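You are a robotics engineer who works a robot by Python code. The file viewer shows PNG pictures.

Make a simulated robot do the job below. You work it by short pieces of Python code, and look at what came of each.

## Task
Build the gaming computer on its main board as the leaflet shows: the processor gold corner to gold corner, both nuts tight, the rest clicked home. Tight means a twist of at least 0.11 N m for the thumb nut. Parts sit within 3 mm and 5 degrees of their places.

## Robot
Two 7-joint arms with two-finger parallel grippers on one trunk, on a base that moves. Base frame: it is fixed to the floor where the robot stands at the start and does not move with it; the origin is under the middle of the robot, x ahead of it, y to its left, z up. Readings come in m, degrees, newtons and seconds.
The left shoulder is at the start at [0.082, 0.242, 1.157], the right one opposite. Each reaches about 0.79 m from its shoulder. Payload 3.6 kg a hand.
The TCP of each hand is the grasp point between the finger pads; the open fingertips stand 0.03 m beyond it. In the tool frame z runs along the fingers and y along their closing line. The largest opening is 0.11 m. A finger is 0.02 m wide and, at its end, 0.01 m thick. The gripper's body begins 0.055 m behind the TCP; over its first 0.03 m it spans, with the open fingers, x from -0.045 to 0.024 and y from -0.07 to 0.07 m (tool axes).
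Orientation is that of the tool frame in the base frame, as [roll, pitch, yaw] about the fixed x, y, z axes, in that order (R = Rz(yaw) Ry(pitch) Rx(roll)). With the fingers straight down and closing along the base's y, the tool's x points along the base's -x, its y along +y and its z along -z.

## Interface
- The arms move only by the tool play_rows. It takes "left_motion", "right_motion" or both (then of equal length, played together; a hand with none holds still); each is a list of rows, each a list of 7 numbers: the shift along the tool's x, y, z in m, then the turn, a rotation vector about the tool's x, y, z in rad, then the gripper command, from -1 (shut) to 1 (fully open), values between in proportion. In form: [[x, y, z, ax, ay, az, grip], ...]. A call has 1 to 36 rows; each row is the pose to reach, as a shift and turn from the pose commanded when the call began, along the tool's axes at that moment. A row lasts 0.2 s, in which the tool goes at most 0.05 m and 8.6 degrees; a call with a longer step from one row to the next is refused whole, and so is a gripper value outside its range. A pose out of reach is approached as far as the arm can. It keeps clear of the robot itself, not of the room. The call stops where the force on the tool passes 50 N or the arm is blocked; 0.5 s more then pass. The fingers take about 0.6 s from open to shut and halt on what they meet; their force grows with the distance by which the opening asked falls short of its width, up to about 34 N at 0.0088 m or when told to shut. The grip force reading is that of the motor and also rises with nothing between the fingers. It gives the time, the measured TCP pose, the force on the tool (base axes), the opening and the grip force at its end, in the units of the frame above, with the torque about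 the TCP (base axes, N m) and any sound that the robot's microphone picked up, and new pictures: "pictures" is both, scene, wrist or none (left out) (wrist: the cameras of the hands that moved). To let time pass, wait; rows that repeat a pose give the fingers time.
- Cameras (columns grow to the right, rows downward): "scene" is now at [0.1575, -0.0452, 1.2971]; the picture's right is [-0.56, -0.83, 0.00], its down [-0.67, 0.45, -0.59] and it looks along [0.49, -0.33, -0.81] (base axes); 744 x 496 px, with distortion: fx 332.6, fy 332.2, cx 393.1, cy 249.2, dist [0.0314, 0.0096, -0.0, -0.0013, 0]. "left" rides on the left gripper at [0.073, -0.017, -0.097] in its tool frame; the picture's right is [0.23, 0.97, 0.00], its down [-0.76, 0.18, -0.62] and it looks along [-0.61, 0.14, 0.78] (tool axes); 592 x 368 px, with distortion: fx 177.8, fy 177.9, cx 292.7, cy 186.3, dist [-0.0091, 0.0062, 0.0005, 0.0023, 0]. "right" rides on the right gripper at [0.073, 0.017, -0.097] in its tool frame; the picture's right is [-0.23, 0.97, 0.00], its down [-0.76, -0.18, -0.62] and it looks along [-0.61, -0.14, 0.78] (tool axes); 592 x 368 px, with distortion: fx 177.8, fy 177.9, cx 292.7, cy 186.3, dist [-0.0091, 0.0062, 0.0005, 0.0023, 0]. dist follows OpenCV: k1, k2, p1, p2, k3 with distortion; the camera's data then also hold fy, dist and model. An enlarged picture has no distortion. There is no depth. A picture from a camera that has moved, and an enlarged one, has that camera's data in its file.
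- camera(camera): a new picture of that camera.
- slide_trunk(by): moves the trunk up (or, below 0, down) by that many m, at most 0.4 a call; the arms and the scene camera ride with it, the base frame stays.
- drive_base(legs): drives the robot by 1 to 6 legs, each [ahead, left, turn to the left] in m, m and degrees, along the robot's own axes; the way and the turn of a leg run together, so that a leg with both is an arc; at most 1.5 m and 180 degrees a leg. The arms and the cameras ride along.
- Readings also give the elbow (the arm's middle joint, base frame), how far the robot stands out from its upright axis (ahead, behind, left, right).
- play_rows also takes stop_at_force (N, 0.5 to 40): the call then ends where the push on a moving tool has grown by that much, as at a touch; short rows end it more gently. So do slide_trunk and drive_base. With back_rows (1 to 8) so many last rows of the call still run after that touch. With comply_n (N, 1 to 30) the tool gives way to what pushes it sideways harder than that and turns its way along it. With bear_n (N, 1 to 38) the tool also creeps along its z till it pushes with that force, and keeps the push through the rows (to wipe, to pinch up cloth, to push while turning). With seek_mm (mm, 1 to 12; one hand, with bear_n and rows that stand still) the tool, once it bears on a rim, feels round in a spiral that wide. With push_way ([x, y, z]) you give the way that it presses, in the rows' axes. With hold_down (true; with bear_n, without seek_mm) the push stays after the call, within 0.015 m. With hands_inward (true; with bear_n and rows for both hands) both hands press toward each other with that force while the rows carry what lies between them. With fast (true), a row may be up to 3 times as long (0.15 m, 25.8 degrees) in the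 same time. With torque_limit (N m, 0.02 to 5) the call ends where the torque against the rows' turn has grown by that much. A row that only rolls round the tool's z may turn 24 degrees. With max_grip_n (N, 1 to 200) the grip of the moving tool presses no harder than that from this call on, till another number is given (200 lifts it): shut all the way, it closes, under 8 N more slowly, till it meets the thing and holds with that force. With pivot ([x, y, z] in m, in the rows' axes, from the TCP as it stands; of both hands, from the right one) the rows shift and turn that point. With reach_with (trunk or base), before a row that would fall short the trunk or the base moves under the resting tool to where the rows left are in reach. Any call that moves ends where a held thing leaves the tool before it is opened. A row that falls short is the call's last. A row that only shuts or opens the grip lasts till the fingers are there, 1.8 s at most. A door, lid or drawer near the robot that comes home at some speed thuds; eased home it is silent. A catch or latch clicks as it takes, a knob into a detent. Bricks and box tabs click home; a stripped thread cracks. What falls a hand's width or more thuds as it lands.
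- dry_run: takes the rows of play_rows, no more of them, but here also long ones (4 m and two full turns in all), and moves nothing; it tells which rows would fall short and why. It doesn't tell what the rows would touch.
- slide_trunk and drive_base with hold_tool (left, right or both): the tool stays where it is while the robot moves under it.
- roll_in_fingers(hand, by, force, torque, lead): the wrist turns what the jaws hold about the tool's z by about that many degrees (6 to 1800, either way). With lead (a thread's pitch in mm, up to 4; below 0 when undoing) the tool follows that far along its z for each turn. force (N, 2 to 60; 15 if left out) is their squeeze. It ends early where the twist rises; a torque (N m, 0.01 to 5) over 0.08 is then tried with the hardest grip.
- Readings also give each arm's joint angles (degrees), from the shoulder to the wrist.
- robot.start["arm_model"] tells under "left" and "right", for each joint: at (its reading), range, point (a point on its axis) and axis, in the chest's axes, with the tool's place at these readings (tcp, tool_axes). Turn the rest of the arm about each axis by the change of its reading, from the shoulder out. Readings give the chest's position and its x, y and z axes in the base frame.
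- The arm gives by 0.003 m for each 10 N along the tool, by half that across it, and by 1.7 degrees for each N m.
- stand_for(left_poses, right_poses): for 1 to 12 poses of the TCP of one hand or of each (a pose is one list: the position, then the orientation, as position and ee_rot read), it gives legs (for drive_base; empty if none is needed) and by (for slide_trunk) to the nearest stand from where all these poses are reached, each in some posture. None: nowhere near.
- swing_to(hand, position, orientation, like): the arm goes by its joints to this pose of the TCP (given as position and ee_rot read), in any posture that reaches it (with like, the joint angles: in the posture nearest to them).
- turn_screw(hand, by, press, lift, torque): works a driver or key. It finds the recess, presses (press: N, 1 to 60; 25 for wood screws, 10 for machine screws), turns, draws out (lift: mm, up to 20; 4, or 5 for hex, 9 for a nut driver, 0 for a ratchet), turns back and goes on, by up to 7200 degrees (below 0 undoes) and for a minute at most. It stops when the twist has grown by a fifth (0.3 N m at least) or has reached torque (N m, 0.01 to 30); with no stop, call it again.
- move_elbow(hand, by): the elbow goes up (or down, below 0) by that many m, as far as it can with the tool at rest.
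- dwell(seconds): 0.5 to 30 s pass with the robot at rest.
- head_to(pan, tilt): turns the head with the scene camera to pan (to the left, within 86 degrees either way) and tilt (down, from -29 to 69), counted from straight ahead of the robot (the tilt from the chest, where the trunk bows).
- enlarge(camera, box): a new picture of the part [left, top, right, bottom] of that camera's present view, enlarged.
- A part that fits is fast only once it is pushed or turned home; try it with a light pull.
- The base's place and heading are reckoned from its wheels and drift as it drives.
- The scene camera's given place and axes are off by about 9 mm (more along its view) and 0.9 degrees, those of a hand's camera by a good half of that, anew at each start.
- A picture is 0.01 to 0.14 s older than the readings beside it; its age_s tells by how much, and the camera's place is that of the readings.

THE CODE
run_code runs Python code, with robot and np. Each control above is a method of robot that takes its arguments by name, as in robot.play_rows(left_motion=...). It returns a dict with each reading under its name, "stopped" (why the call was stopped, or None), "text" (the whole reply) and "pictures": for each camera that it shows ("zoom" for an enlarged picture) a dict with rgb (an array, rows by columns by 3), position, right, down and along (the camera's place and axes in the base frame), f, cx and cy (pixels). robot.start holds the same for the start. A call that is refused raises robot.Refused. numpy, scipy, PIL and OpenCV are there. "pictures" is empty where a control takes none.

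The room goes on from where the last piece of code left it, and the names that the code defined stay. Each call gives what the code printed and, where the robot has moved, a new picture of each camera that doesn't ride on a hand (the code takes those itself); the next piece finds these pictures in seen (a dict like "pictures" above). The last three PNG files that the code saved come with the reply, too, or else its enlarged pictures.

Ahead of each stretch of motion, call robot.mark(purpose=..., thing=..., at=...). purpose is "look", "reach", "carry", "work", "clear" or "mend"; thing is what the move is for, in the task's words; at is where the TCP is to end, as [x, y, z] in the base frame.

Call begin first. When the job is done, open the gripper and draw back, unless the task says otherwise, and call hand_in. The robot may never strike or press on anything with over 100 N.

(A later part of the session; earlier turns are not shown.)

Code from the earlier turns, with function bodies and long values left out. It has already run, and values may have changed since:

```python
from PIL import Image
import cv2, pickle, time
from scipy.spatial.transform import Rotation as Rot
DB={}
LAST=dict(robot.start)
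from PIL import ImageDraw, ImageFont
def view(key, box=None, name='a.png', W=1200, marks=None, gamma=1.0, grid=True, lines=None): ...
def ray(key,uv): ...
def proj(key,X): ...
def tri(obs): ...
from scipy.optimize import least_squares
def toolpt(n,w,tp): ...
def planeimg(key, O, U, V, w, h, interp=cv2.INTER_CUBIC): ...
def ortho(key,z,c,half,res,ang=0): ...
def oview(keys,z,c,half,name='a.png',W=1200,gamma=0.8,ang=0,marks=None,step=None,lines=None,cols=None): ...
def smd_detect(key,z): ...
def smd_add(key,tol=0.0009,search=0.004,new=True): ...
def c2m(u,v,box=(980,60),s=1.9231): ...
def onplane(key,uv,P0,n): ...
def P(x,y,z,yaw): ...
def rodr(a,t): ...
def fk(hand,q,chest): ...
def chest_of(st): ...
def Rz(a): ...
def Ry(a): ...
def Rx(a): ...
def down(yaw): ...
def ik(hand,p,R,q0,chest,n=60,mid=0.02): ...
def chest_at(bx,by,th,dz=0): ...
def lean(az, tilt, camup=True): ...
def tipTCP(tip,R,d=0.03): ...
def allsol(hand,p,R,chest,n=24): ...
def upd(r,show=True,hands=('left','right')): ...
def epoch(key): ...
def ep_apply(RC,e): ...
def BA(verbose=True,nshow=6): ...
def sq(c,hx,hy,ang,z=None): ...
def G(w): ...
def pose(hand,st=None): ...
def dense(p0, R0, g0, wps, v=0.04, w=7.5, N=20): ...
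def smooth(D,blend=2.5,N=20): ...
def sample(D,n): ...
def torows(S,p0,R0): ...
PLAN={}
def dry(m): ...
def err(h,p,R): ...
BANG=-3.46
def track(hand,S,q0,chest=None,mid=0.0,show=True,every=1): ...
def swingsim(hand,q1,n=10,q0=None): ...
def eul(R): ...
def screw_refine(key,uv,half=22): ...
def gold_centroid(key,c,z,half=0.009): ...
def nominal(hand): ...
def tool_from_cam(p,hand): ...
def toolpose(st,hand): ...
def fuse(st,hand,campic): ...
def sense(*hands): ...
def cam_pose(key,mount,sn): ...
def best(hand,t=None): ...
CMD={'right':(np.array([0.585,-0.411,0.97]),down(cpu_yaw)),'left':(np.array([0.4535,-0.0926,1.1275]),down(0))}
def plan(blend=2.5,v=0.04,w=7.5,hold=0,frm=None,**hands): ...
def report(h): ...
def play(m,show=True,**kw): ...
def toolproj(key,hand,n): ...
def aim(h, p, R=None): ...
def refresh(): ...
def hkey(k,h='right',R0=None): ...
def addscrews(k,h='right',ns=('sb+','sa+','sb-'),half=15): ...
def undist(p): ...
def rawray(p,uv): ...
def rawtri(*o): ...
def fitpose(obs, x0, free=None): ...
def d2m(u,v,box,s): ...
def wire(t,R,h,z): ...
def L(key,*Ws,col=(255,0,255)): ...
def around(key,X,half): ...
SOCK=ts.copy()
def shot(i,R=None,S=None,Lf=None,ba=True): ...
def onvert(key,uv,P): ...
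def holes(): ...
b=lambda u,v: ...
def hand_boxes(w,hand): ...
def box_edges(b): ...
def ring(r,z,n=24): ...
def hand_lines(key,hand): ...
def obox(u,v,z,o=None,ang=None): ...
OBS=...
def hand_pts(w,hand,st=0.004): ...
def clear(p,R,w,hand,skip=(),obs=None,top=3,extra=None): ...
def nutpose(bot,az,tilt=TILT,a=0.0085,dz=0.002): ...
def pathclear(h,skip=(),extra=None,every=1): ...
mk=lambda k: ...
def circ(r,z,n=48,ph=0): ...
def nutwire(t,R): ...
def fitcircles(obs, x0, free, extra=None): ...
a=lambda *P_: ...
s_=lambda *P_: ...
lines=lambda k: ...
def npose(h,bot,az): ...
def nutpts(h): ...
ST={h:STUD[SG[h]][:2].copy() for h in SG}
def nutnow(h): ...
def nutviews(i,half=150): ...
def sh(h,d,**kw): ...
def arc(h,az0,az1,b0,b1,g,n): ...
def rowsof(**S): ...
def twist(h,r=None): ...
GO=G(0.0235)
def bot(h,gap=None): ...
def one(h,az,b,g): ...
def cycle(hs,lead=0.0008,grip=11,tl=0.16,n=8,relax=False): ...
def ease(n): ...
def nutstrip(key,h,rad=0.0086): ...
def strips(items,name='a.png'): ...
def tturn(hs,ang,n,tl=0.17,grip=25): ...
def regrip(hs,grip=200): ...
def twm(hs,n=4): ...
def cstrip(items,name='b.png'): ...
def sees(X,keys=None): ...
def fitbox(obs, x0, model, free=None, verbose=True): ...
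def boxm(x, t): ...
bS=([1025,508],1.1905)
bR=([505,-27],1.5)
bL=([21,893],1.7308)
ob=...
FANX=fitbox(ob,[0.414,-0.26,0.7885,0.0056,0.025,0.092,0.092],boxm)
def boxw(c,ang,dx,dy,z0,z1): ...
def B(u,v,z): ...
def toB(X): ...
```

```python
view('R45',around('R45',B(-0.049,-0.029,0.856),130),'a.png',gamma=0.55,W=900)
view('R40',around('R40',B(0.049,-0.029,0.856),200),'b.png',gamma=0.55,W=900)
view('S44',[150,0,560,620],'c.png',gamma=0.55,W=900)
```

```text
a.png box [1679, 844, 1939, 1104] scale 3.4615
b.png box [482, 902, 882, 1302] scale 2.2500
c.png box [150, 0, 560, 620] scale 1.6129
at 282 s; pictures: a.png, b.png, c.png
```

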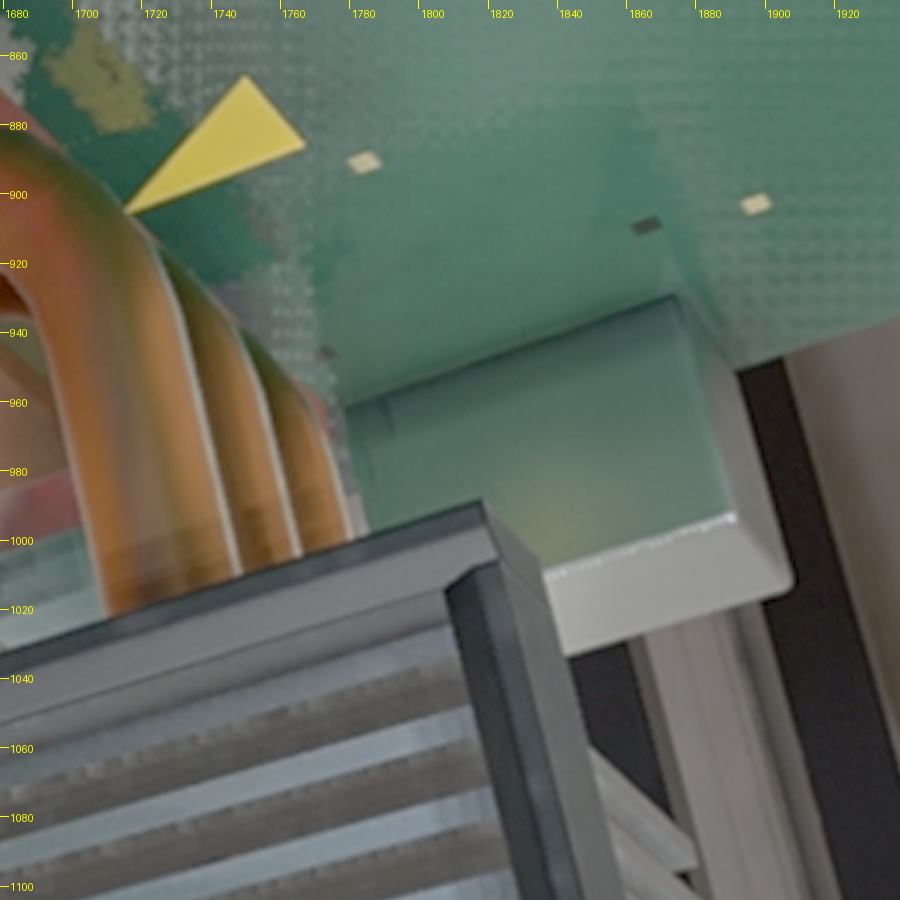

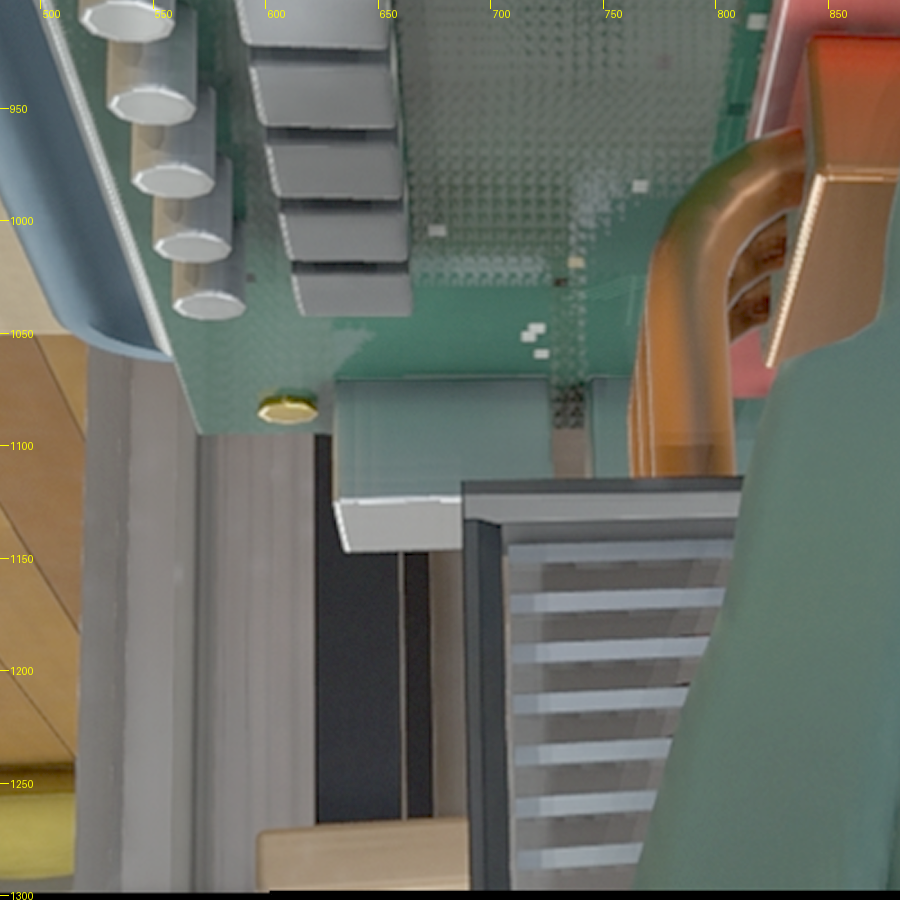

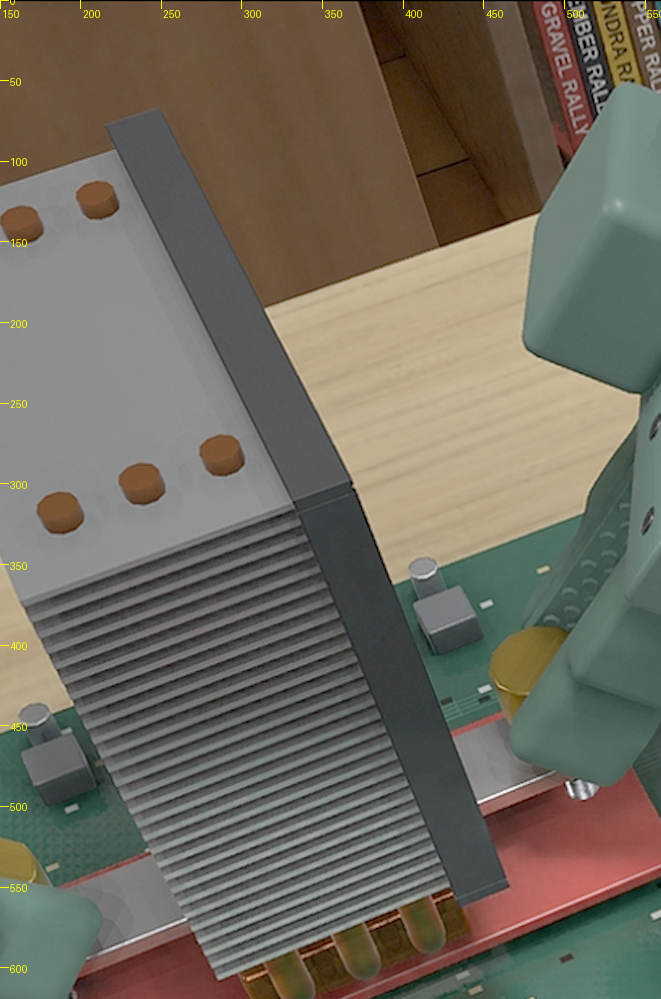

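```python
def frm(x,t): # x: cx,cy,zc,ang,W,H,depth, Wi,Hi,cham, dx22,dy22,dz22
    o=np.r_[x[0],x[1],x[2]]+(np.r_[x[10],x[11],x[12]] if len(t)>3 else 0)
    if t[1]=='in': l=np.array([t[0]*x[7]/2,x[9],t[2]*x[8]/2])
    else: l=np.array([t[0]*x[4]/2,t[1]*x[6],t[2]*x[5]/2])
    return o+Rz(x[3]*1e3)@l
b1=([150,0],1.6129); b2=([1679,844],3.4615); b3=([482,902],2.25)
ob=[('S44',(1,0,1),d2m(160,108,*b1)),('S44',(-1,0,1),d2m(351,482,*b1)),('S44',(-1,0,-1),d2m(509,886,*b1)),('S44',(1,1,1),d2m(106,126,*b1)),('S44',(-1,1,1),d2m(292,502,*b1)),
('R45',(-1,0,-1),d2m(482,500,*b2)),('R45',(-1,'in',-1),d2m(445,590,*b2)),('R40',(1,0,-1),d2m(462,481,*b3)),('R40',(1,'in',-1),d2m(502,526,*b3)),
('R22',(-1,0,1,1),d2m(358,442,[1533,704],3.1818)),('R22',(1,0,1,1),d2m(391,408,[488,916],3.1818)),('R22',(-1,0,-1,1),d2m(966,416,[793,308],1.5152)),('R22',(-1,'in',-1,1),d2m(949,440,[793,308],1.5152)),('R22',(1,'in',-1,1),d2m(104,638,[793,308],1.5152))]
c=B(0,-0.0295,0.904)
FRX=fitbox(ob,[c[0],c[1],c[2],BANG*1e-3,0.098,0.098,0.009,0.093,0.093,0.003,0,0,0],frm); print(np.round(FRX*1e3,2)); print(toB(FRX[:3])*1e3)
```

```text
res px [-0.3  0.5  0.1 -0.9  0.1  0.6 -0.4  0.1  0.3 -0.1  0.   0.  -0.1  0.2  0.2  0.1 -0.  -0.4  0.6 -0.5  0.4 -0.  -0.3  0.5 -0.5  0.9 -1.1 -0.4]
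[ 703.34 -134.3   906.07   -3.75   97.55   97.32    8.82   92.87   92.16    1.3     0.11    0.11    0.36]
[ -0.4567 -27.0681 906.0728]
at 282 s; pictures: none, as the robot has not moved
```

```python
view('R1',around('R1',[0.445,-0.35,0.84],400),'a.png',gamma=0.7,W=1000)
view('L1',around('L1',[0.445,-0.35,0.84],450),'b.png',gamma=0.7,W=1000)
view('S44',[1560,720,1860,1000],'c.png',gamma=0.7,W=1000)
```

```text
a.png box [137, 32, 937, 832] scale 1.2500
b.png box [-12, -160, 887, 739] scale 1.1123
c.png box [1560, 720, 1860, 1000] scale 3.3333
at 282 s; pictures: a.png, b.png, c.png
```

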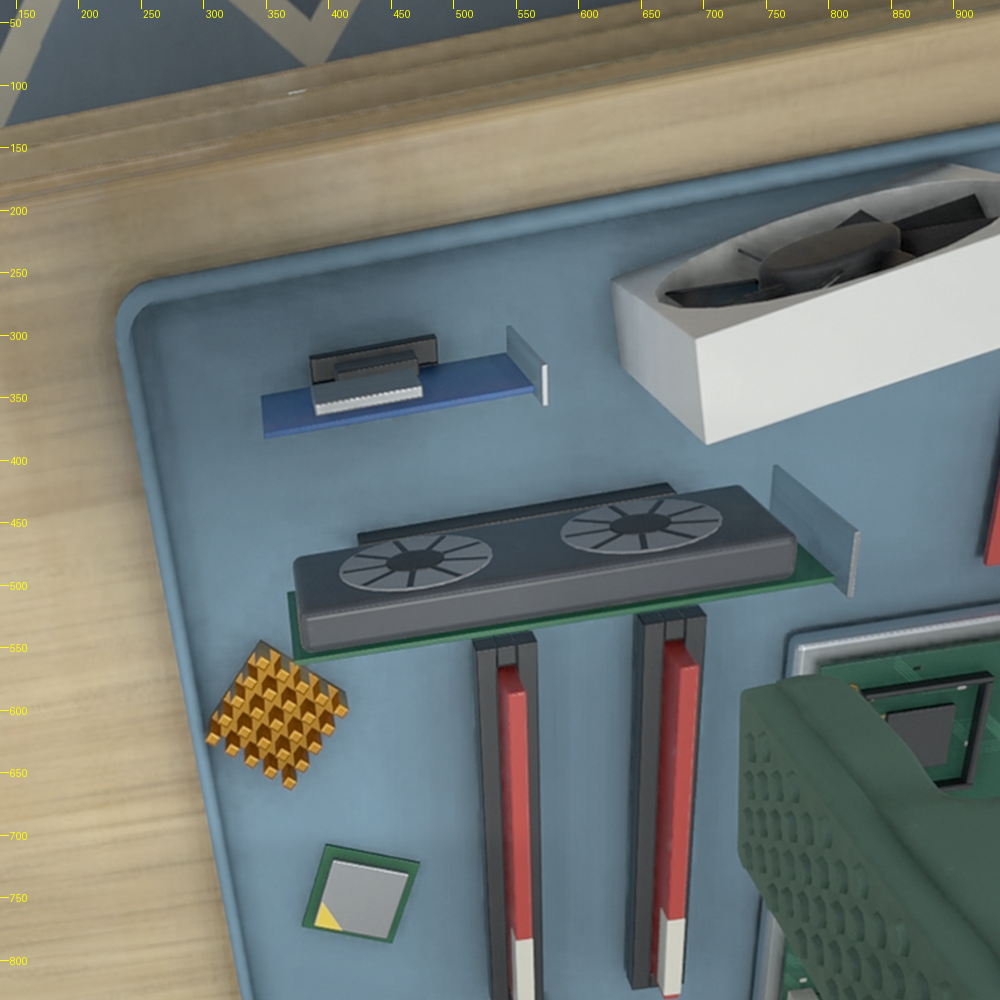

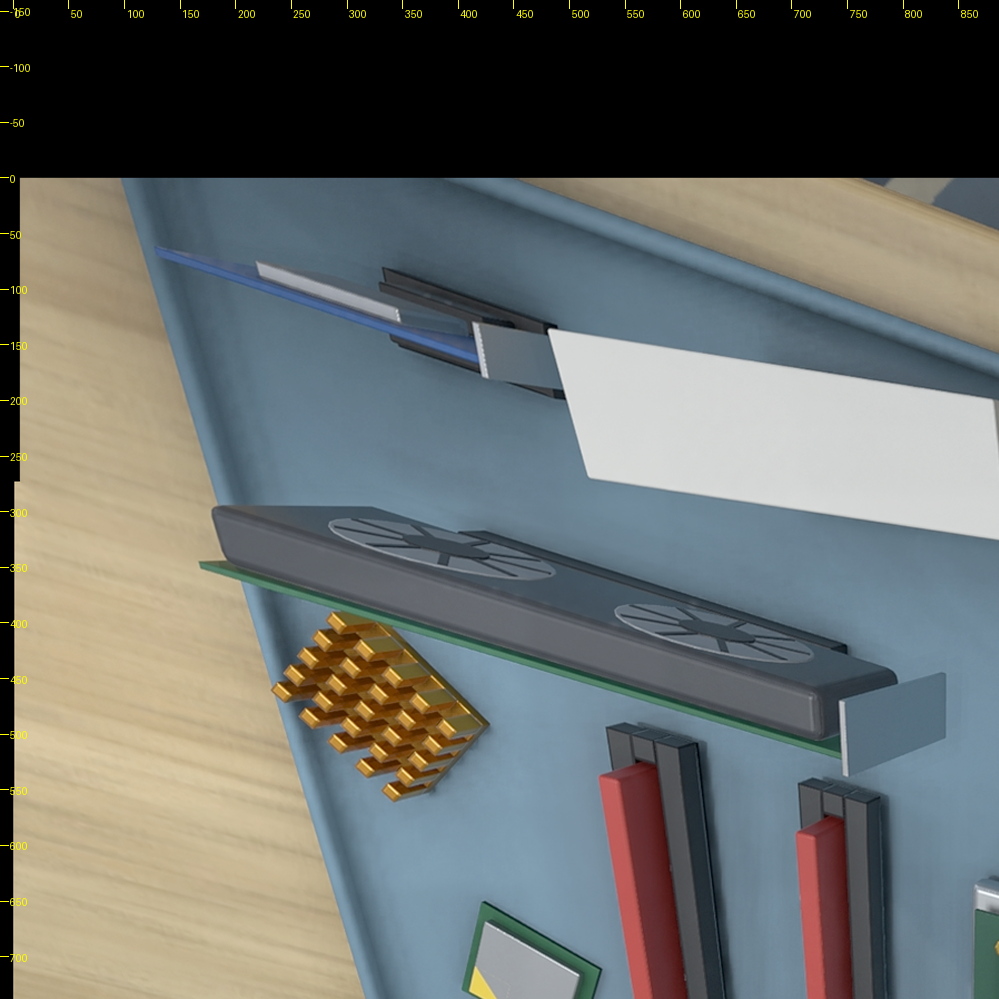

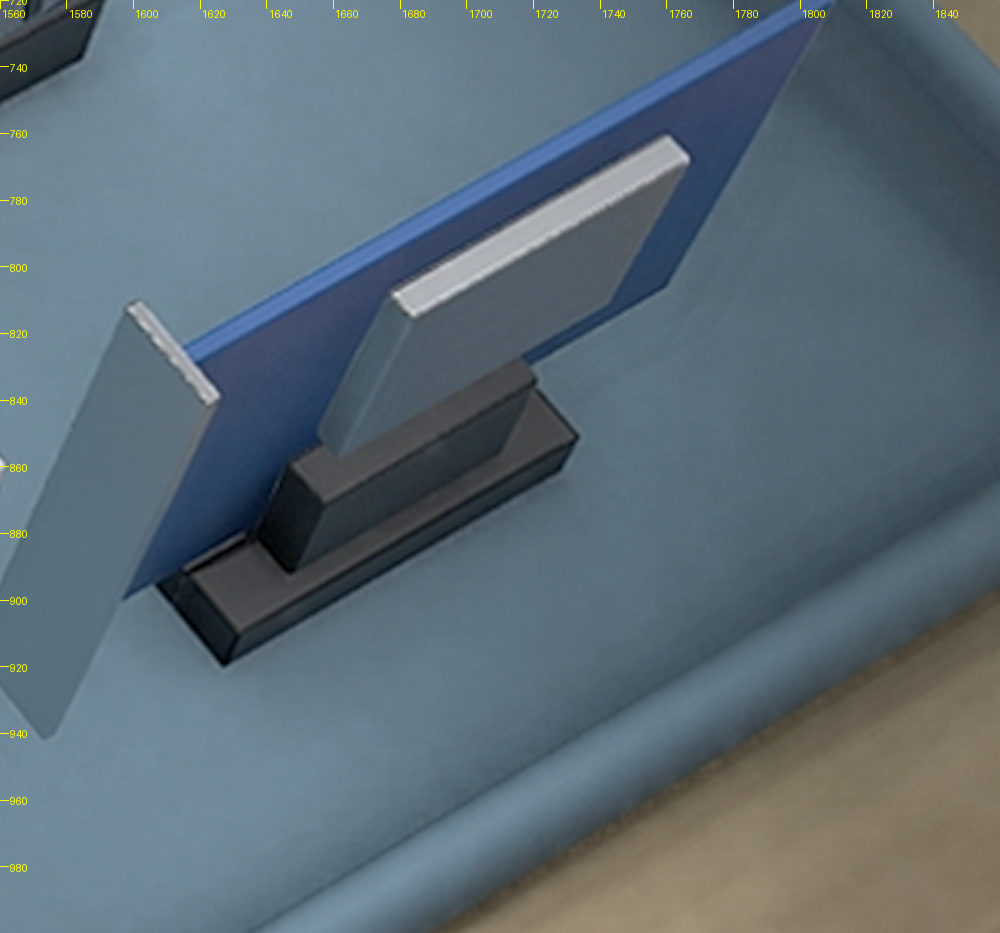

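```python
bR=([137,32],1.25); bL=([-12,-160],1.1123); bS=([1025,508],1.1905)
pts={'wifi br top -x':dict(R1=(544,365),L1=(475,323),S44=(714,395)),
'wifi br top +x':dict(R1=(545,404),L1=(485,378),S44=(686,361)),
'wifi br bot -x':dict(R1=(508,326),S44=(655,516)),
'wifi pcb top far':dict(R1=(264,437),L1=(156,251),S44=(933,250)),
'wifi pcb bot far':dict(R1=(261,396),S44=(876,356)),
'wifi chip top +y':dict(R1=(422,395),L1=(398,309),S44=(786,364)),
'wifi chip top -y':dict(R1=(315,411),L1=(256,261),S44=(882,309)),
'gpu br top -x':dict(R1=(857,533),L1=(842,701),S44=(266,348)),
'gpu br top +x':dict(R1=(851,595),L1=(846,775),S44=(220,286)),
'gpu br bot -x':dict(R1=(775,465),L1=(945,673),S44=(242,501)),
'gpu pcb top far':dict(R1=(294,662),L1=(200,565),S44=(773,34)),
'gpu shroud top far':dict(R1=(298,617),L1=(212,510),S44=(793,86)),
'gpu shroud top near':dict(R1=(796,540),L1=(820,692),S44=(302,340)),
}
PT={}
for n,o in pts.items():
    X,e=tri({k:d2m(*uv,*{'R1':bR,'L1':bL,'S44':bS}[k]) for k,uv in o.items()}); PT[n]=X; print(n,np.round(X*1e3,1),np.round(e,1))
```

```text
wifi br top -x [ 409.7 -337.7  853.3] [0.1 0.1 0.1]
wifi br top +x [ 419.2 -338.2  853.5] [0.3 0.3 0.2]
wifi br bot -x [ 410.4 -337.6  795.8] [0.2 0.2]
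wifi pcb top far [ 413.3 -412.5  841.6] [0.1 0.2 0.1]
wifi pcb bot far [ 412.9 -412.3  795.2] [0. 0.]
wifi chip top +y [ 412.9 -367.8  833.9] [1.3 0.9 0.6]
wifi chip top -y [ 411.1 -397.3  833.2] [0.8 0.7 0.2]
gpu br top -x [ 466.6 -260.   865.3] [0.1 0.2 0.2]
gpu br top +x [ 483.8 -260.7  865.9] [0.3 0.2 0.4]
gpu br bot -x [ 467.1 -259.8  795.4] [0.  0.3 0.3]
gpu pcb top far [ 473.  -415.9  855.5] [0.4 0.1 0.5]
gpu shroud top far [ 461.3 -412.4  850.9] [0.1 0.2 0.2]
gpu shroud top near [ 469.  -271.9  853.2] [0.6 1.4 0.9]
at 282 s; pictures: none, as the robot has not moved
```

```python
OBS['frame']=obox([-0.0495,0.0495],[-0.0272,-0.018],[0.857,0.955])
OBS['wifi']=obox([-0.004,0.002],[-0.038,0.038],[0.79,0.842],o=np.array([0.4152,-0.375]))
OBS['wifibr']=obox([-0.005,0.005],[-0.001,0.001],[0.79,0.854],o=np.array([0.4145,-0.338]))
OBS['gpu']=obox([-0.015,0.001],[-0.078,0.078],[0.79,0.856],o=np.array([0.477,-0.338]))
OBS['gpubr']=obox([-0.009,0.009],[-0.001,0.001],[0.79,0.866],o=np.array([0.4752,-0.2604]))
OBS['fan']=obox([-0.0122,0.0122],[-0.046,0.046],[0.79,0.88],o=FANX[:2],ang=5.53)
for h in ('left','right'): OBS['nut'+h]=obox([-0.0085,0.0085],[-0.0085,0.0085],[0.836,0.8545],o=np.asarray(ST[h]))
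FANG=5.53; FC=np.r_[FANX[:2],0]; Rf=down(FANG)
FG=FC+Rz(FANG)@np.array([-0.0088,0,0])+np.array([0,0,0.8796-0.036])
pr,Rr=CMD['right']; pl,Rl=CMD['left']
Rp=lean(105,42,False); PARK=tipTCP([0.545,0.075,0.915],Rp)
pre=FG+np.array([0.012,0,0.078])
m=plan(right=[dict(g=GO,n=2),dict(p=pr-Rr[:,2]*0.03+np.array([0,0,0.004]),v=0.025),dict(p=np.array([0.62,-0.225,0.935]),R=Rot.from_rotvec(0.4*Rot.from_matrix(Rf@Rr.T).as_rotvec()).as_matrix()@Rr,g=G(0.05)),dict(p=pre,R=Rf,g=G(0.104))],
       left=[dict(g=GO,n=2),dict(p=pl-Rl[:,2]*0.04+np.array([0,0,0.004]),v=0.025),dict(p=PARK,R=Rp,g=G(0.07))],blend=1.5)
dry(m); pathclear('right',skip=('nutright',)); pathclear('left',skip=('nutleft',))
print(np.round(PLAN['right'][:,[0,1,2,7]],4)); print(FG)
```

```text
rows 14 | right hand would fall short: row 14 (row 14: joint 4 at its end (1 is at the shoulder); short by 0.015 m and 2.0 degrees; the last pose is in reach with the trunk moved by 0.05 m; with reach_with the robot looks for a place from which the rows are in reach)
right [(1, 2.6, 'bar', 'tip'), (2, 3.3, 'bar', 'tip'), (3, 9.5, 'frame', 'tip'), (4, 18.9, 'frame', 'tip'), (5, 28.9, 'frame', 'tip'), (6, 38.6, 'frame', 'tip'), (7, 52.7, 'frame', 'tip'), (8, 71.7, 'frame', 'tip'), (9, 70.8, 'ramA', 'tip'), (10, 63.8, 'ramA', 'tip'), (11, 43.4, 'gpubr', 'tip'), (12, 28.9, 'fan', 'tip'), (13, 12.5, 'fan', 'tip'), (14, 12.6, 'fan', 'tip')]
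left [(1, 2.1, 'bar', 'tip'), (2, 2.1, 'bar', 'tip'), (3, 2.7, 'bar', 'tip'), (4, 9.3, 'port2', 'tip'), (5, 21.3, 'port2', 'tip'), (6, 31.2, 'fins', 'tip'), (7, 43.3, 'fins', 'tip'), (8, 56.1, 'port2', 'tip'), (9, 72.4, 'port1', 'tip'), (10, 86.8, 'board', 'tip'), (11, 97.0, 'board', 'tip'), (12, 111.8, 'board', 'tip'), (13, 125.4, 'board', 'tip'), (14, 130.7, 'board', 'tip')]
[[ 0.6931 -0.1727  0.8695 -0.9303]
 [ 0.6931 -0.1727  0.8695 -0.7429]
 [ 0.6914 -0.1758  0.8754 -0.5968]
 [ 0.6851 -0.1853  0.8924 -0.5597]
 [ 0.6711 -0.1957  0.9059 -0.47  ]
 [ 0.6532 -0.206   0.9161 -0.3372]
 [ 0.6353 -0.2162  0.9263 -0.2045]
 [ 0.612  -0.2255  0.933  -0.0583]
 [ 0.577  -0.2325  0.9322  0.1175]
 [ 0.5394 -0.239   0.9297  0.2995]
 [ 0.5018 -0.2455  0.9272  0.4816]
 [ 0.4642 -0.252   0.9247  0.6637]
 [ 0.4299 -0.2579  0.9224  0.8293]
 [ 0.4172 -0.2602  0.9216  0.8909]]
[ 0.4052 -0.2602  0.8436]
at 282 s; pictures: scene
```

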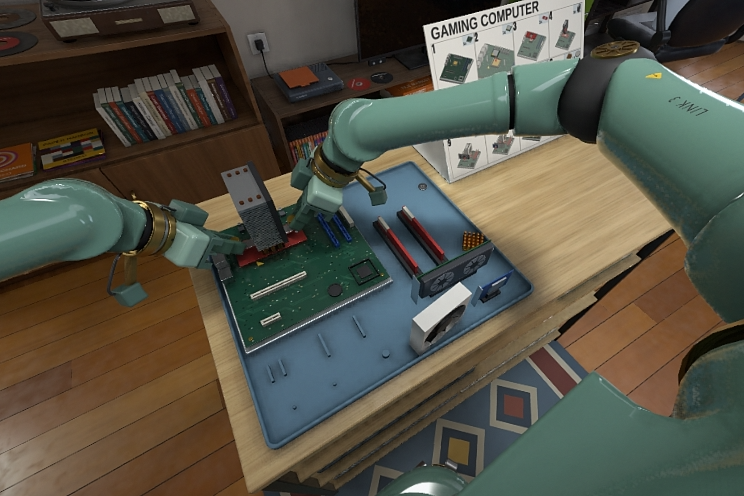

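```python
def drypose(h,poses):
    p,R=CMD[h]; rows=[]
    for q,Q in poses: rows.append(list(R.T@(np.asarray(q)-p))+list(Rot.from_matrix(R.T@Q).as_rotvec())+[0])
    r=robot.dry_run(**{h+'_motion':rows}); return r['text']
mid=(np.array([0.55,-0.24,0.93]),Rf)
for dz in (0,0.01,0.02,0.04):
    print(dz,drypose('right',[mid,(FG+np.array([0.04,0,0.02]),Rf),(FG+np.array([0,0,dz]),Rf)]))
print(robot.stand_for(right_poses=[list(FG+np.array([0,0,0.09]))+list(eul(Rf)),list(FG)+list(eul(Rf)),[0.70,-0.15,0.916]+list(eul(down(86.5))),[0.695,-0.445,0.818]+list(eul(down(0))),[0.415,-0.375,0.92]+list(eul(down(86.5)))])['text'])
print(LAST['chest position'],LAST['chest axes'])
```

```text
0 every row is in reach
0.01 every row is in reach
0.02 every row is in reach
0.04 right hand would fall short: row 3 (row 3: joint 4 at its end (1 is at the shoulder); short by 0.01 m and 0.0 degrees; the last pose is in reach with the trunk moved by 0.05 m; with reach_with the robot looks for a place from which the rows are in reach)
legs: [[0.0, 0.0, 60.0]]
by: -0.2
[0.1692, -0.0401, 1.1664] [[0.9852, -0.0006, -0.1715], [0.0007, 1.0, 0.0002], [0.1715, -0.0003, 0.9852]]
at 282 s; pictures: scene
```

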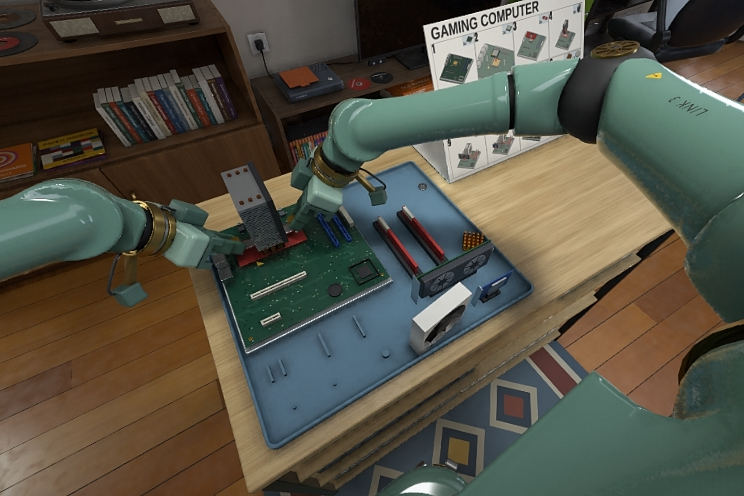

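```python
pre=FG+Rz(FANG)@np.array([0.034,0,0])+np.array([0,0,0.074])
m=plan(right=[dict(g=GO,n=2.5),dict(p=pr-Rr[:,2]*0.03+np.array([0,0,0.004]),v=0.025),dict(p=np.array([0.62,-0.225,0.935]),R=Rot.from_rotvec(0.4*Rot.from_matrix(Rf@Rr.T).as_rotvec()).as_matrix()@Rr,g=G(0.05)),dict(p=pre,R=Rf,g=G(0.104))],
       left=[dict(g=GO,n=2.5),dict(p=pl-Rl[:,2]*0.04+np.array([0,0,0.004]),v=0.025),dict(p=PARK,R=Rp,g=G(0.07))],blend=1.5)
# let the fingers open fully before the hands draw back
for h in ('left','right'):
    PLAN[h][:2,:7]=np.r_[CMD[h][0],Rot.from_matrix(CMD[h][1]).as_quat()]; PLAN[h][:3,7]=GO
    m[h+'_motion']=torows(PLAN[h],*CMD[h])
d=dry(m); pathclear('right',skip=('nutright',))
if 'every row' in d['text']:
    robot.mark(purpose='reach',thing='fan',at=[float(x) for x in FG])
    r=play(m)
    shot(46,R=[100,0,500,260],S=[210,150,550,380],Lf=[100,0,500,230])
    view('R46',None,'a.png',gamma=0.8,W=1300,lines=L('R46',*boxw(FANX,5.53,FANX[4],FANX[5],FANX[2],FANX[2]+FANX[6])))
    view('L46',None,'b.png',gamma=0.8,W=1300)
```

```text
rows 14 | every row is in reach
right [(1, 4.6, 'bar', 'tip'), (2, 4.6, 'bar', 'tip'), (3, 6.8, 'bar', 'tip'), (4, 14.9, 'frame', 'tip'), (5, 25.7, 'frame', 'tip'), (6, 35.4, 'frame', 'tip'), (7, 48.8, 'frame', 'tip'), (8, 66.3, 'frame', 'tip'), (9, 72.2, 'ramA', 'tip'), (10, 63.5, 'ramA', 'tip'), (11, 52.6, 'gpubr', 'tip'), (12, 33.8, 'gpu', 'tip'), (13, 17.1, 'fan', 'tip'), (14, 10.0, 'fan', 'tip')]
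t 286.4 stopped: None
  right [0.4386, -0.254, 0.9181] [-179.8, 0.3, -174.5] F [0.2, -0.4, 0.9] T [-0.01, 0.04, 0.02] w 0.1043 0.1 q [117.5, 54.5, -123.0, 141.3, 105.7, -83.9, 104.0]
  left [0.539, 0.095, 0.9372] [180.0, 41.9, 105.2] F [0.0, 0.2, -0.2] T [-0.02, 0.01, -0.01] w 0.0701 0.1 q [104.5, 60.0, -112.8, 125.5, 101.0, -37.4, -5.7]
  >> left joints allow a turn about the tool's z of: [170.0, -200.0]
  >> right joints allow a turn about the tool's z of: [70.0, -280.0]
  right est [ 0.4383 -0.2541  0.9183] cmd [ 0.4391 -0.2569  0.9176] est-cmd mm [-0.73  2.79  0.7 ] deg [-0.11 -0.34  0.06]
  left est [0.5391 0.0951 0.9375] cmd [0.5398 0.0944 0.9373] est-cmd mm [-0.74  0.74  0.16] deg [0.05 0.   0.15]
R46 found 17 matched 17 shift mm [ 0.74 -0.75]
S46 found 83 matched 83 shift mm [0.41 0.21]
L46 found 38 matched 37 shift mm [0.47 0.82]
a.png box [0, 0, 2404, 1570] scale 0.5408
b.png box [0, 0, 2404, 1390] scale 0.5408
at 286 s; pictures: scene, a.png, b.png
```

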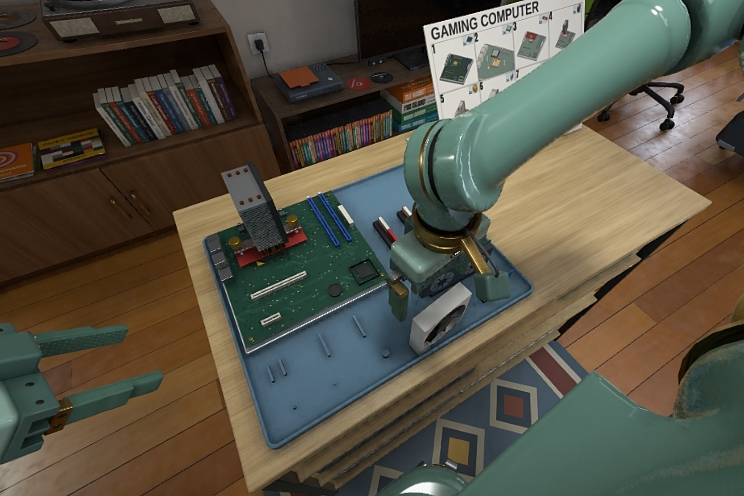

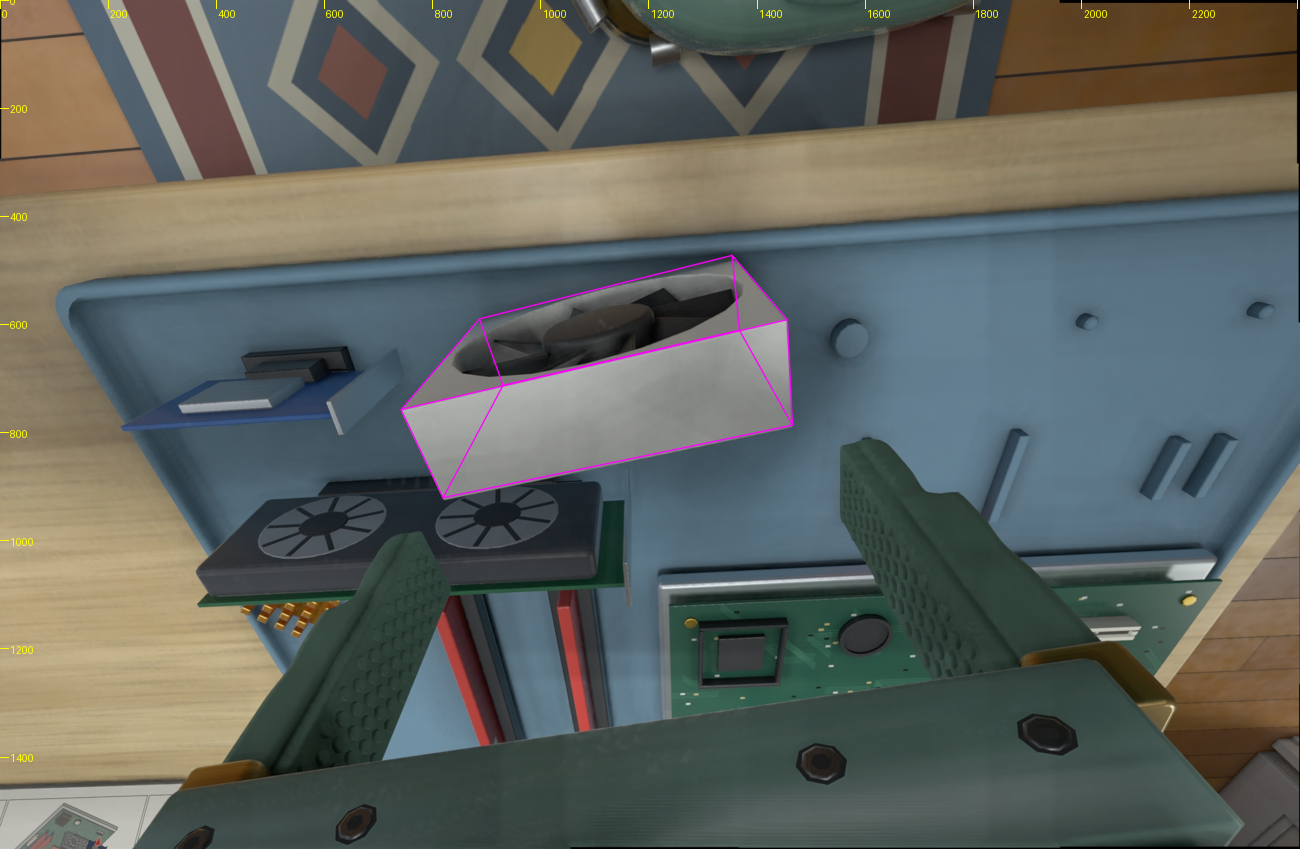

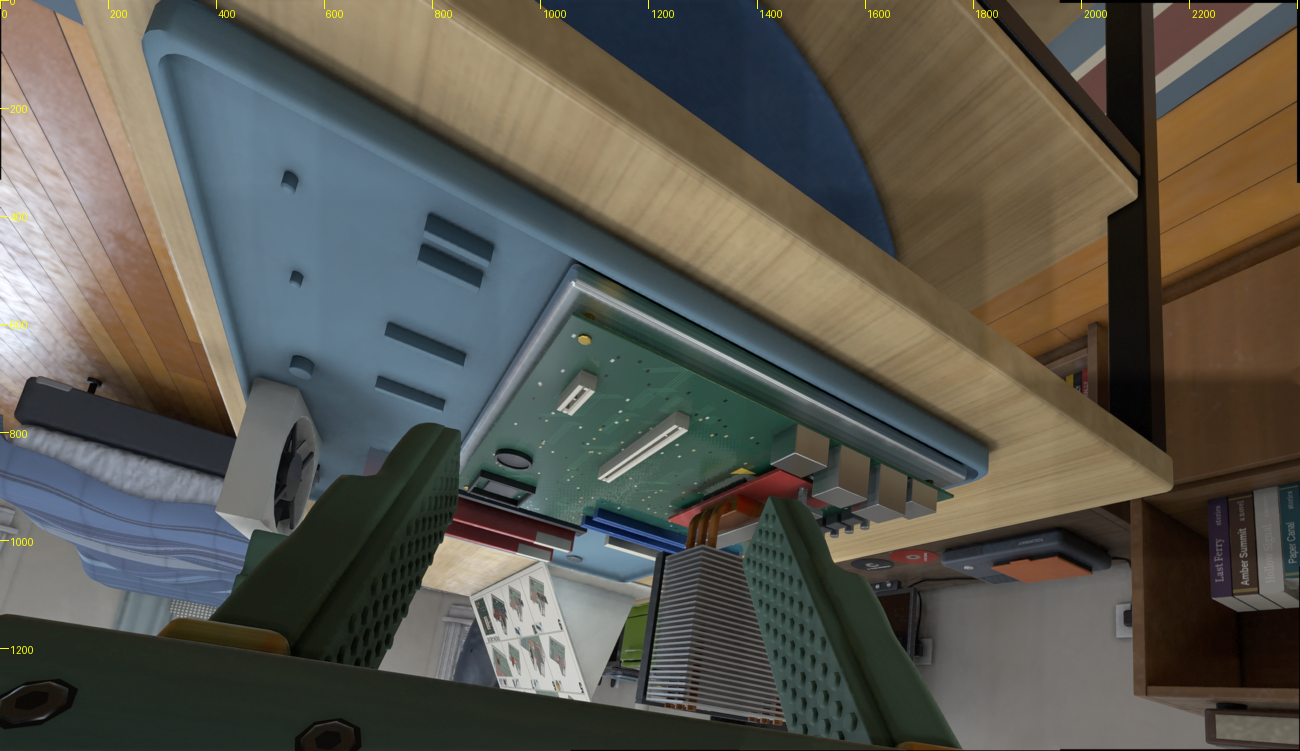

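```python
def corners(items,name='a.png',half=30,cell=300,cols=4,gamma=0.8,mark=True):
    # items: (key,X); returns f(i,u,v)->(key,uv) for clicks in the sheet
    ims=[];info=[]
    for k,X in items:
        u,v=proj(k,np.asarray(X)); s=cell/(2*half)
        M=np.array([[s,0,-s*(u-half)],[0,s,-s*(v-half)]]); o=cv2.warpAffine(DB[k]['rgb'],M,(cell,cell),flags=cv2.INTER_CUBIC)
        lo,hi=np.percentile(o,0.5),np.percentile(o,99.5); o=(255*np.clip((o-lo*0.7)/(hi-lo*0.7+1),0,1)**gamma).astype(np.uint8)
        I=Image.fromarray(o); d=ImageDraw.Draw(I); c=cell//2
        if mark:
            for a,b in((-12,-4),(4,12)): d.line([c+a,c,c+b,c],fill=(255,0,255)); d.line([c,c+a,c,c+b],fill=(255,0,255))
        d.text((3,3),'%d %s'%(len(ims),k),fill=(255,255,0)); d.rectangle([0,0,cell-1,cell-1],outline=(0,0,0))
        ims.append(np.array(I)); info.append((k,u,v,s))
    rows=(len(ims)+cols-1)//cols
    while len(ims)<rows*cols: ims.append(np.zeros_like(ims[0]))
    Image.fromarray(np.vstack([np.hstack(ims[i*cols:(i+1)*cols]) for i in range(rows)])).save(name)
    def f(U,V):
        i=int(U//cell)+cols*int(V//cell); k,u,v,s=info[i]
        return i,k,np.array([u-half+(U%cell)/s,v-half+(V%cell)/s])
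    return f
tags=[('R46',(1,1,1)),('R46',(-1,1,1)),('R46',(-1,-1,1)),('R46',(1,-1,1)),('R46',(-1,1,0)),('R46',(-1,-1,0)),('L46',(-1,1,1)),('L46',(1,1,1)),('L46',(-1,1,0)),('L46',(1,1,0)),('S46',(1,1,1)),('S46',(1,1,0))]
cf=corners([(k,boxm(FANX,t)) for k,t in tags],half=20)
```

```text
at 286 s; pictures: a.png
```

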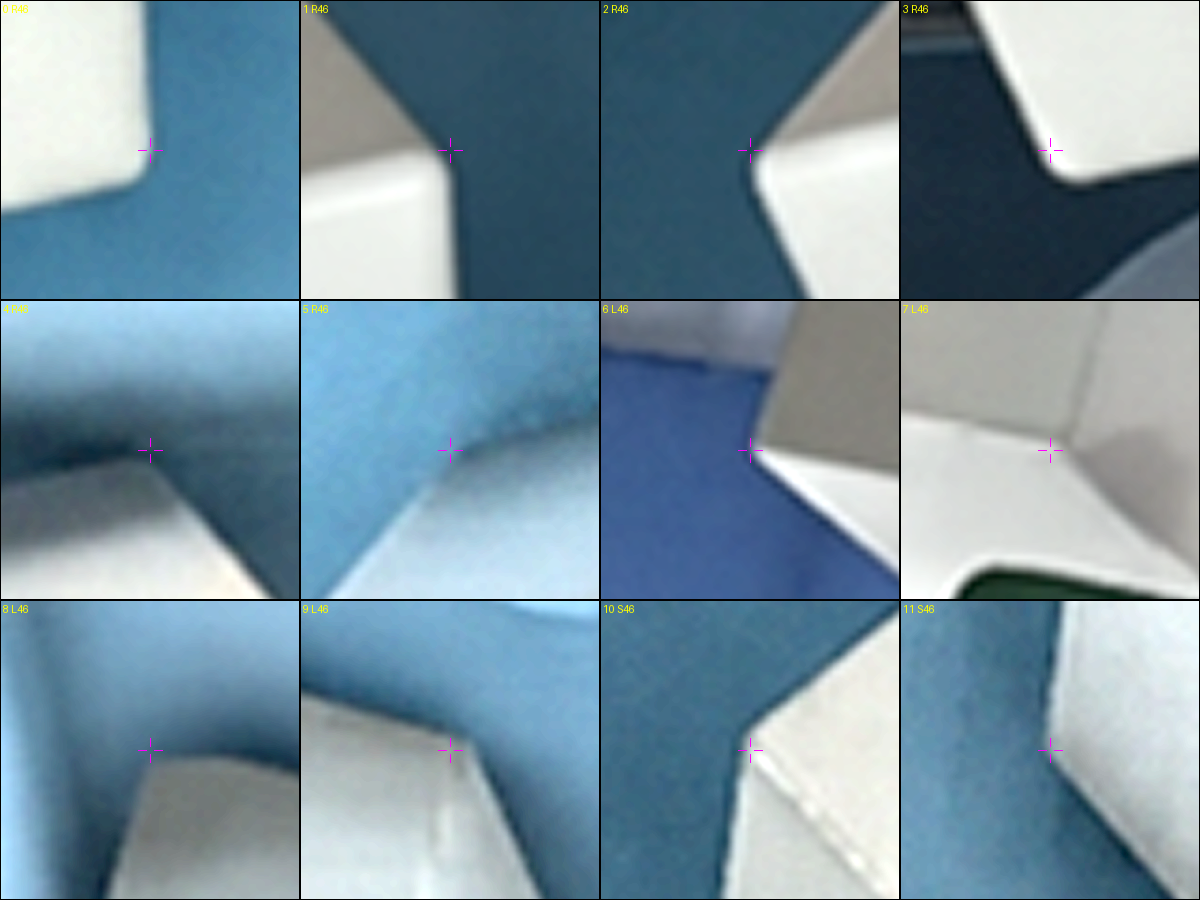

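```python
cl=[(151,182),(450,146),(748,150),(1060,186),(150,455),(450,455),(753,452),(1071,441),(150,758),(467,738),(750,732),(1047,757)]
ob=[]
for (U,V),(k,t) in zip(cl,tags):
    i,kk,uv=cf(U,V); ob.append((kk,t,uv))
FANX=fitbox(ob,FANX,boxm); print(np.round(FANX*1e3,2))
FANG=FANX[3]*1e3; Rf=down(FANG); FC=np.r_[FANX[:2],0]
FG=FC+Rz(FANG)@np.array([FANX[4]/2-0.0215,0,0])+np.array([0,0,FANX[2]+FANX[6]-0.036]); print(FG)
OBS['fan']=obox([-0.0125,0.0125],[-0.046,0.046],[0.79,0.88],o=FANX[:2],ang=FANG)
m=plan(right=[dict(p=FG+Rz(FANG)@np.array([0.012,0,0])+np.array([0,0,0.034]),R=Rf,v=0.03),dict(p=FG,v=0.018)],blend=1.5,hold=1)
dry(m); pathclear('right')
for s in PLAN['right']: print(np.round(s[:3],4),clear(s[:3],Rot.from_quat(s[3:7]).as_matrix(),0.104,'right',top=3))
```

```text
res px [-0.1 -0.5 -0.5  0.5 -0.1  0.8  0.1 -0.9 -0.5 -0.9 -0.  -0.3 -0.3 -0.4 -0.9  1.5  0.3 -1.8 -0.3  1.3 -1.6  0.7 -1.  -2.1]
[ 414.31 -259.34  788.64    5.6    24.78   91.73   90.87]
[ 0.4052 -0.2602  0.8435]
rows 6 | every row is in reach
right [(1, 6.0, 'fan', 'tip'), (2, 6.0, 'fan', 'tip'), (3, 6.0, 'fan', 'tip'), (4, 6.0, 'fan', 'tip'), (5, 6.0, 'fan', 'tip'), (6, 6.0, 'fan', 'tip')]
[ 0.4341 -0.2574  0.9084] [(6.0, 'fan', 'tip'), (25.7, 'gpu', 'tip'), (31.3, 'wifibr', 'tip')]
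[ 0.4215 -0.2586  0.8849] [(6.0, 'fan', 'tip'), (15.3, 'wifibr', 'tip'), (19.9, 'wifi', 'tip')]
[ 0.4127 -0.2595  0.8648] [(6.0, 'fan', 'tip'), (8.0, 'wifibr', 'fin'), (14.5, 'wifi', 'tip')]
[ 0.4073 -0.26    0.8493] [(6.0, 'fan', 'tip'), (8.0, 'wifibr', 'fin'), (8.5, 'wifi', 'fin')]
[ 0.4052 -0.2602  0.8435] [(6.0, 'fan', 'tip'), (8.0, 'wifibr', 'fin'), (8.5, 'wifi', 'fin')]
[ 0.4052 -0.2602  0.8435] [(6.0, 'fan', 'tip'), (8.0, 'wifibr', 'fin'), (8.5, 'wifi', 'fin')]
at 286 s; pictures: scene
```

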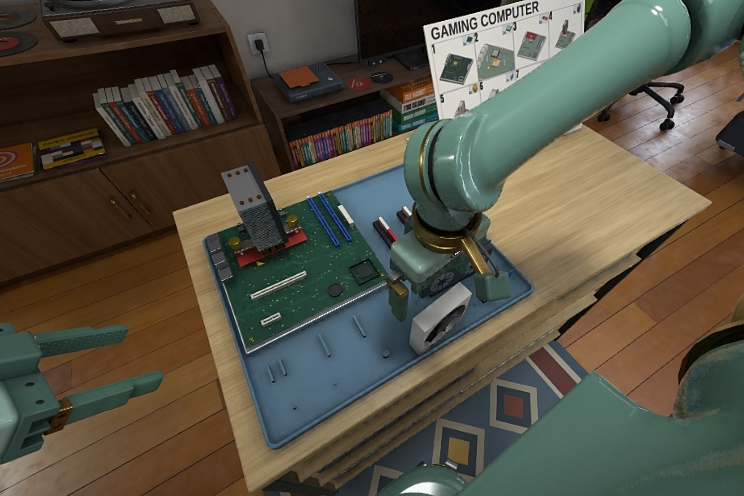

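```python
r=play(m)
shot(47,R=[100,0,500,260])
report('right'); print(np.round(Rz(-FANG)@(best('right')[0]-FG)*1e3,2))
view('R47',None,'a.png',gamma=0.8,W=1300,lines=L('R47',*boxw(FANX,FANG,FANX[4],FANX[5],FANX[2],FANX[2]+FANX[6])))
```

```text
t 287.9 stopped: None
  right [0.4027, -0.261, 0.8427] [-179.8, 0.3, -174.5] F [0.9, 0.4, -0.4] T [0.0, 0.02, 0.01] w 0.1043 0.1 q [99.2, 55.8, -124.0, 142.2, 84.8, -83.1, 110.2]
  >> right joints allow a turn about the tool's z of: [60.0, -280.0]
  right est [ 0.403  -0.2605  0.8424] cmd [ 0.4052 -0.2602  0.8435] est-cmd mm [-2.2  -0.25 -1.14] deg [-0.16 -0.34 -0.04]
R47 found 1 matched 0 shift mm [0.44 0.29]
  right est [ 0.403  -0.2605  0.8424] cmd [ 0.4052 -0.2602  0.8435] est-cmd mm [-2.2  -0.25 -1.14] deg [-0.16 -0.34 -0.04]
[-2.22 -0.03 -1.14]
a.png box [0, 0, 2404, 1570] scale 0.5408
at 288 s; pictures: scene, a.png
```

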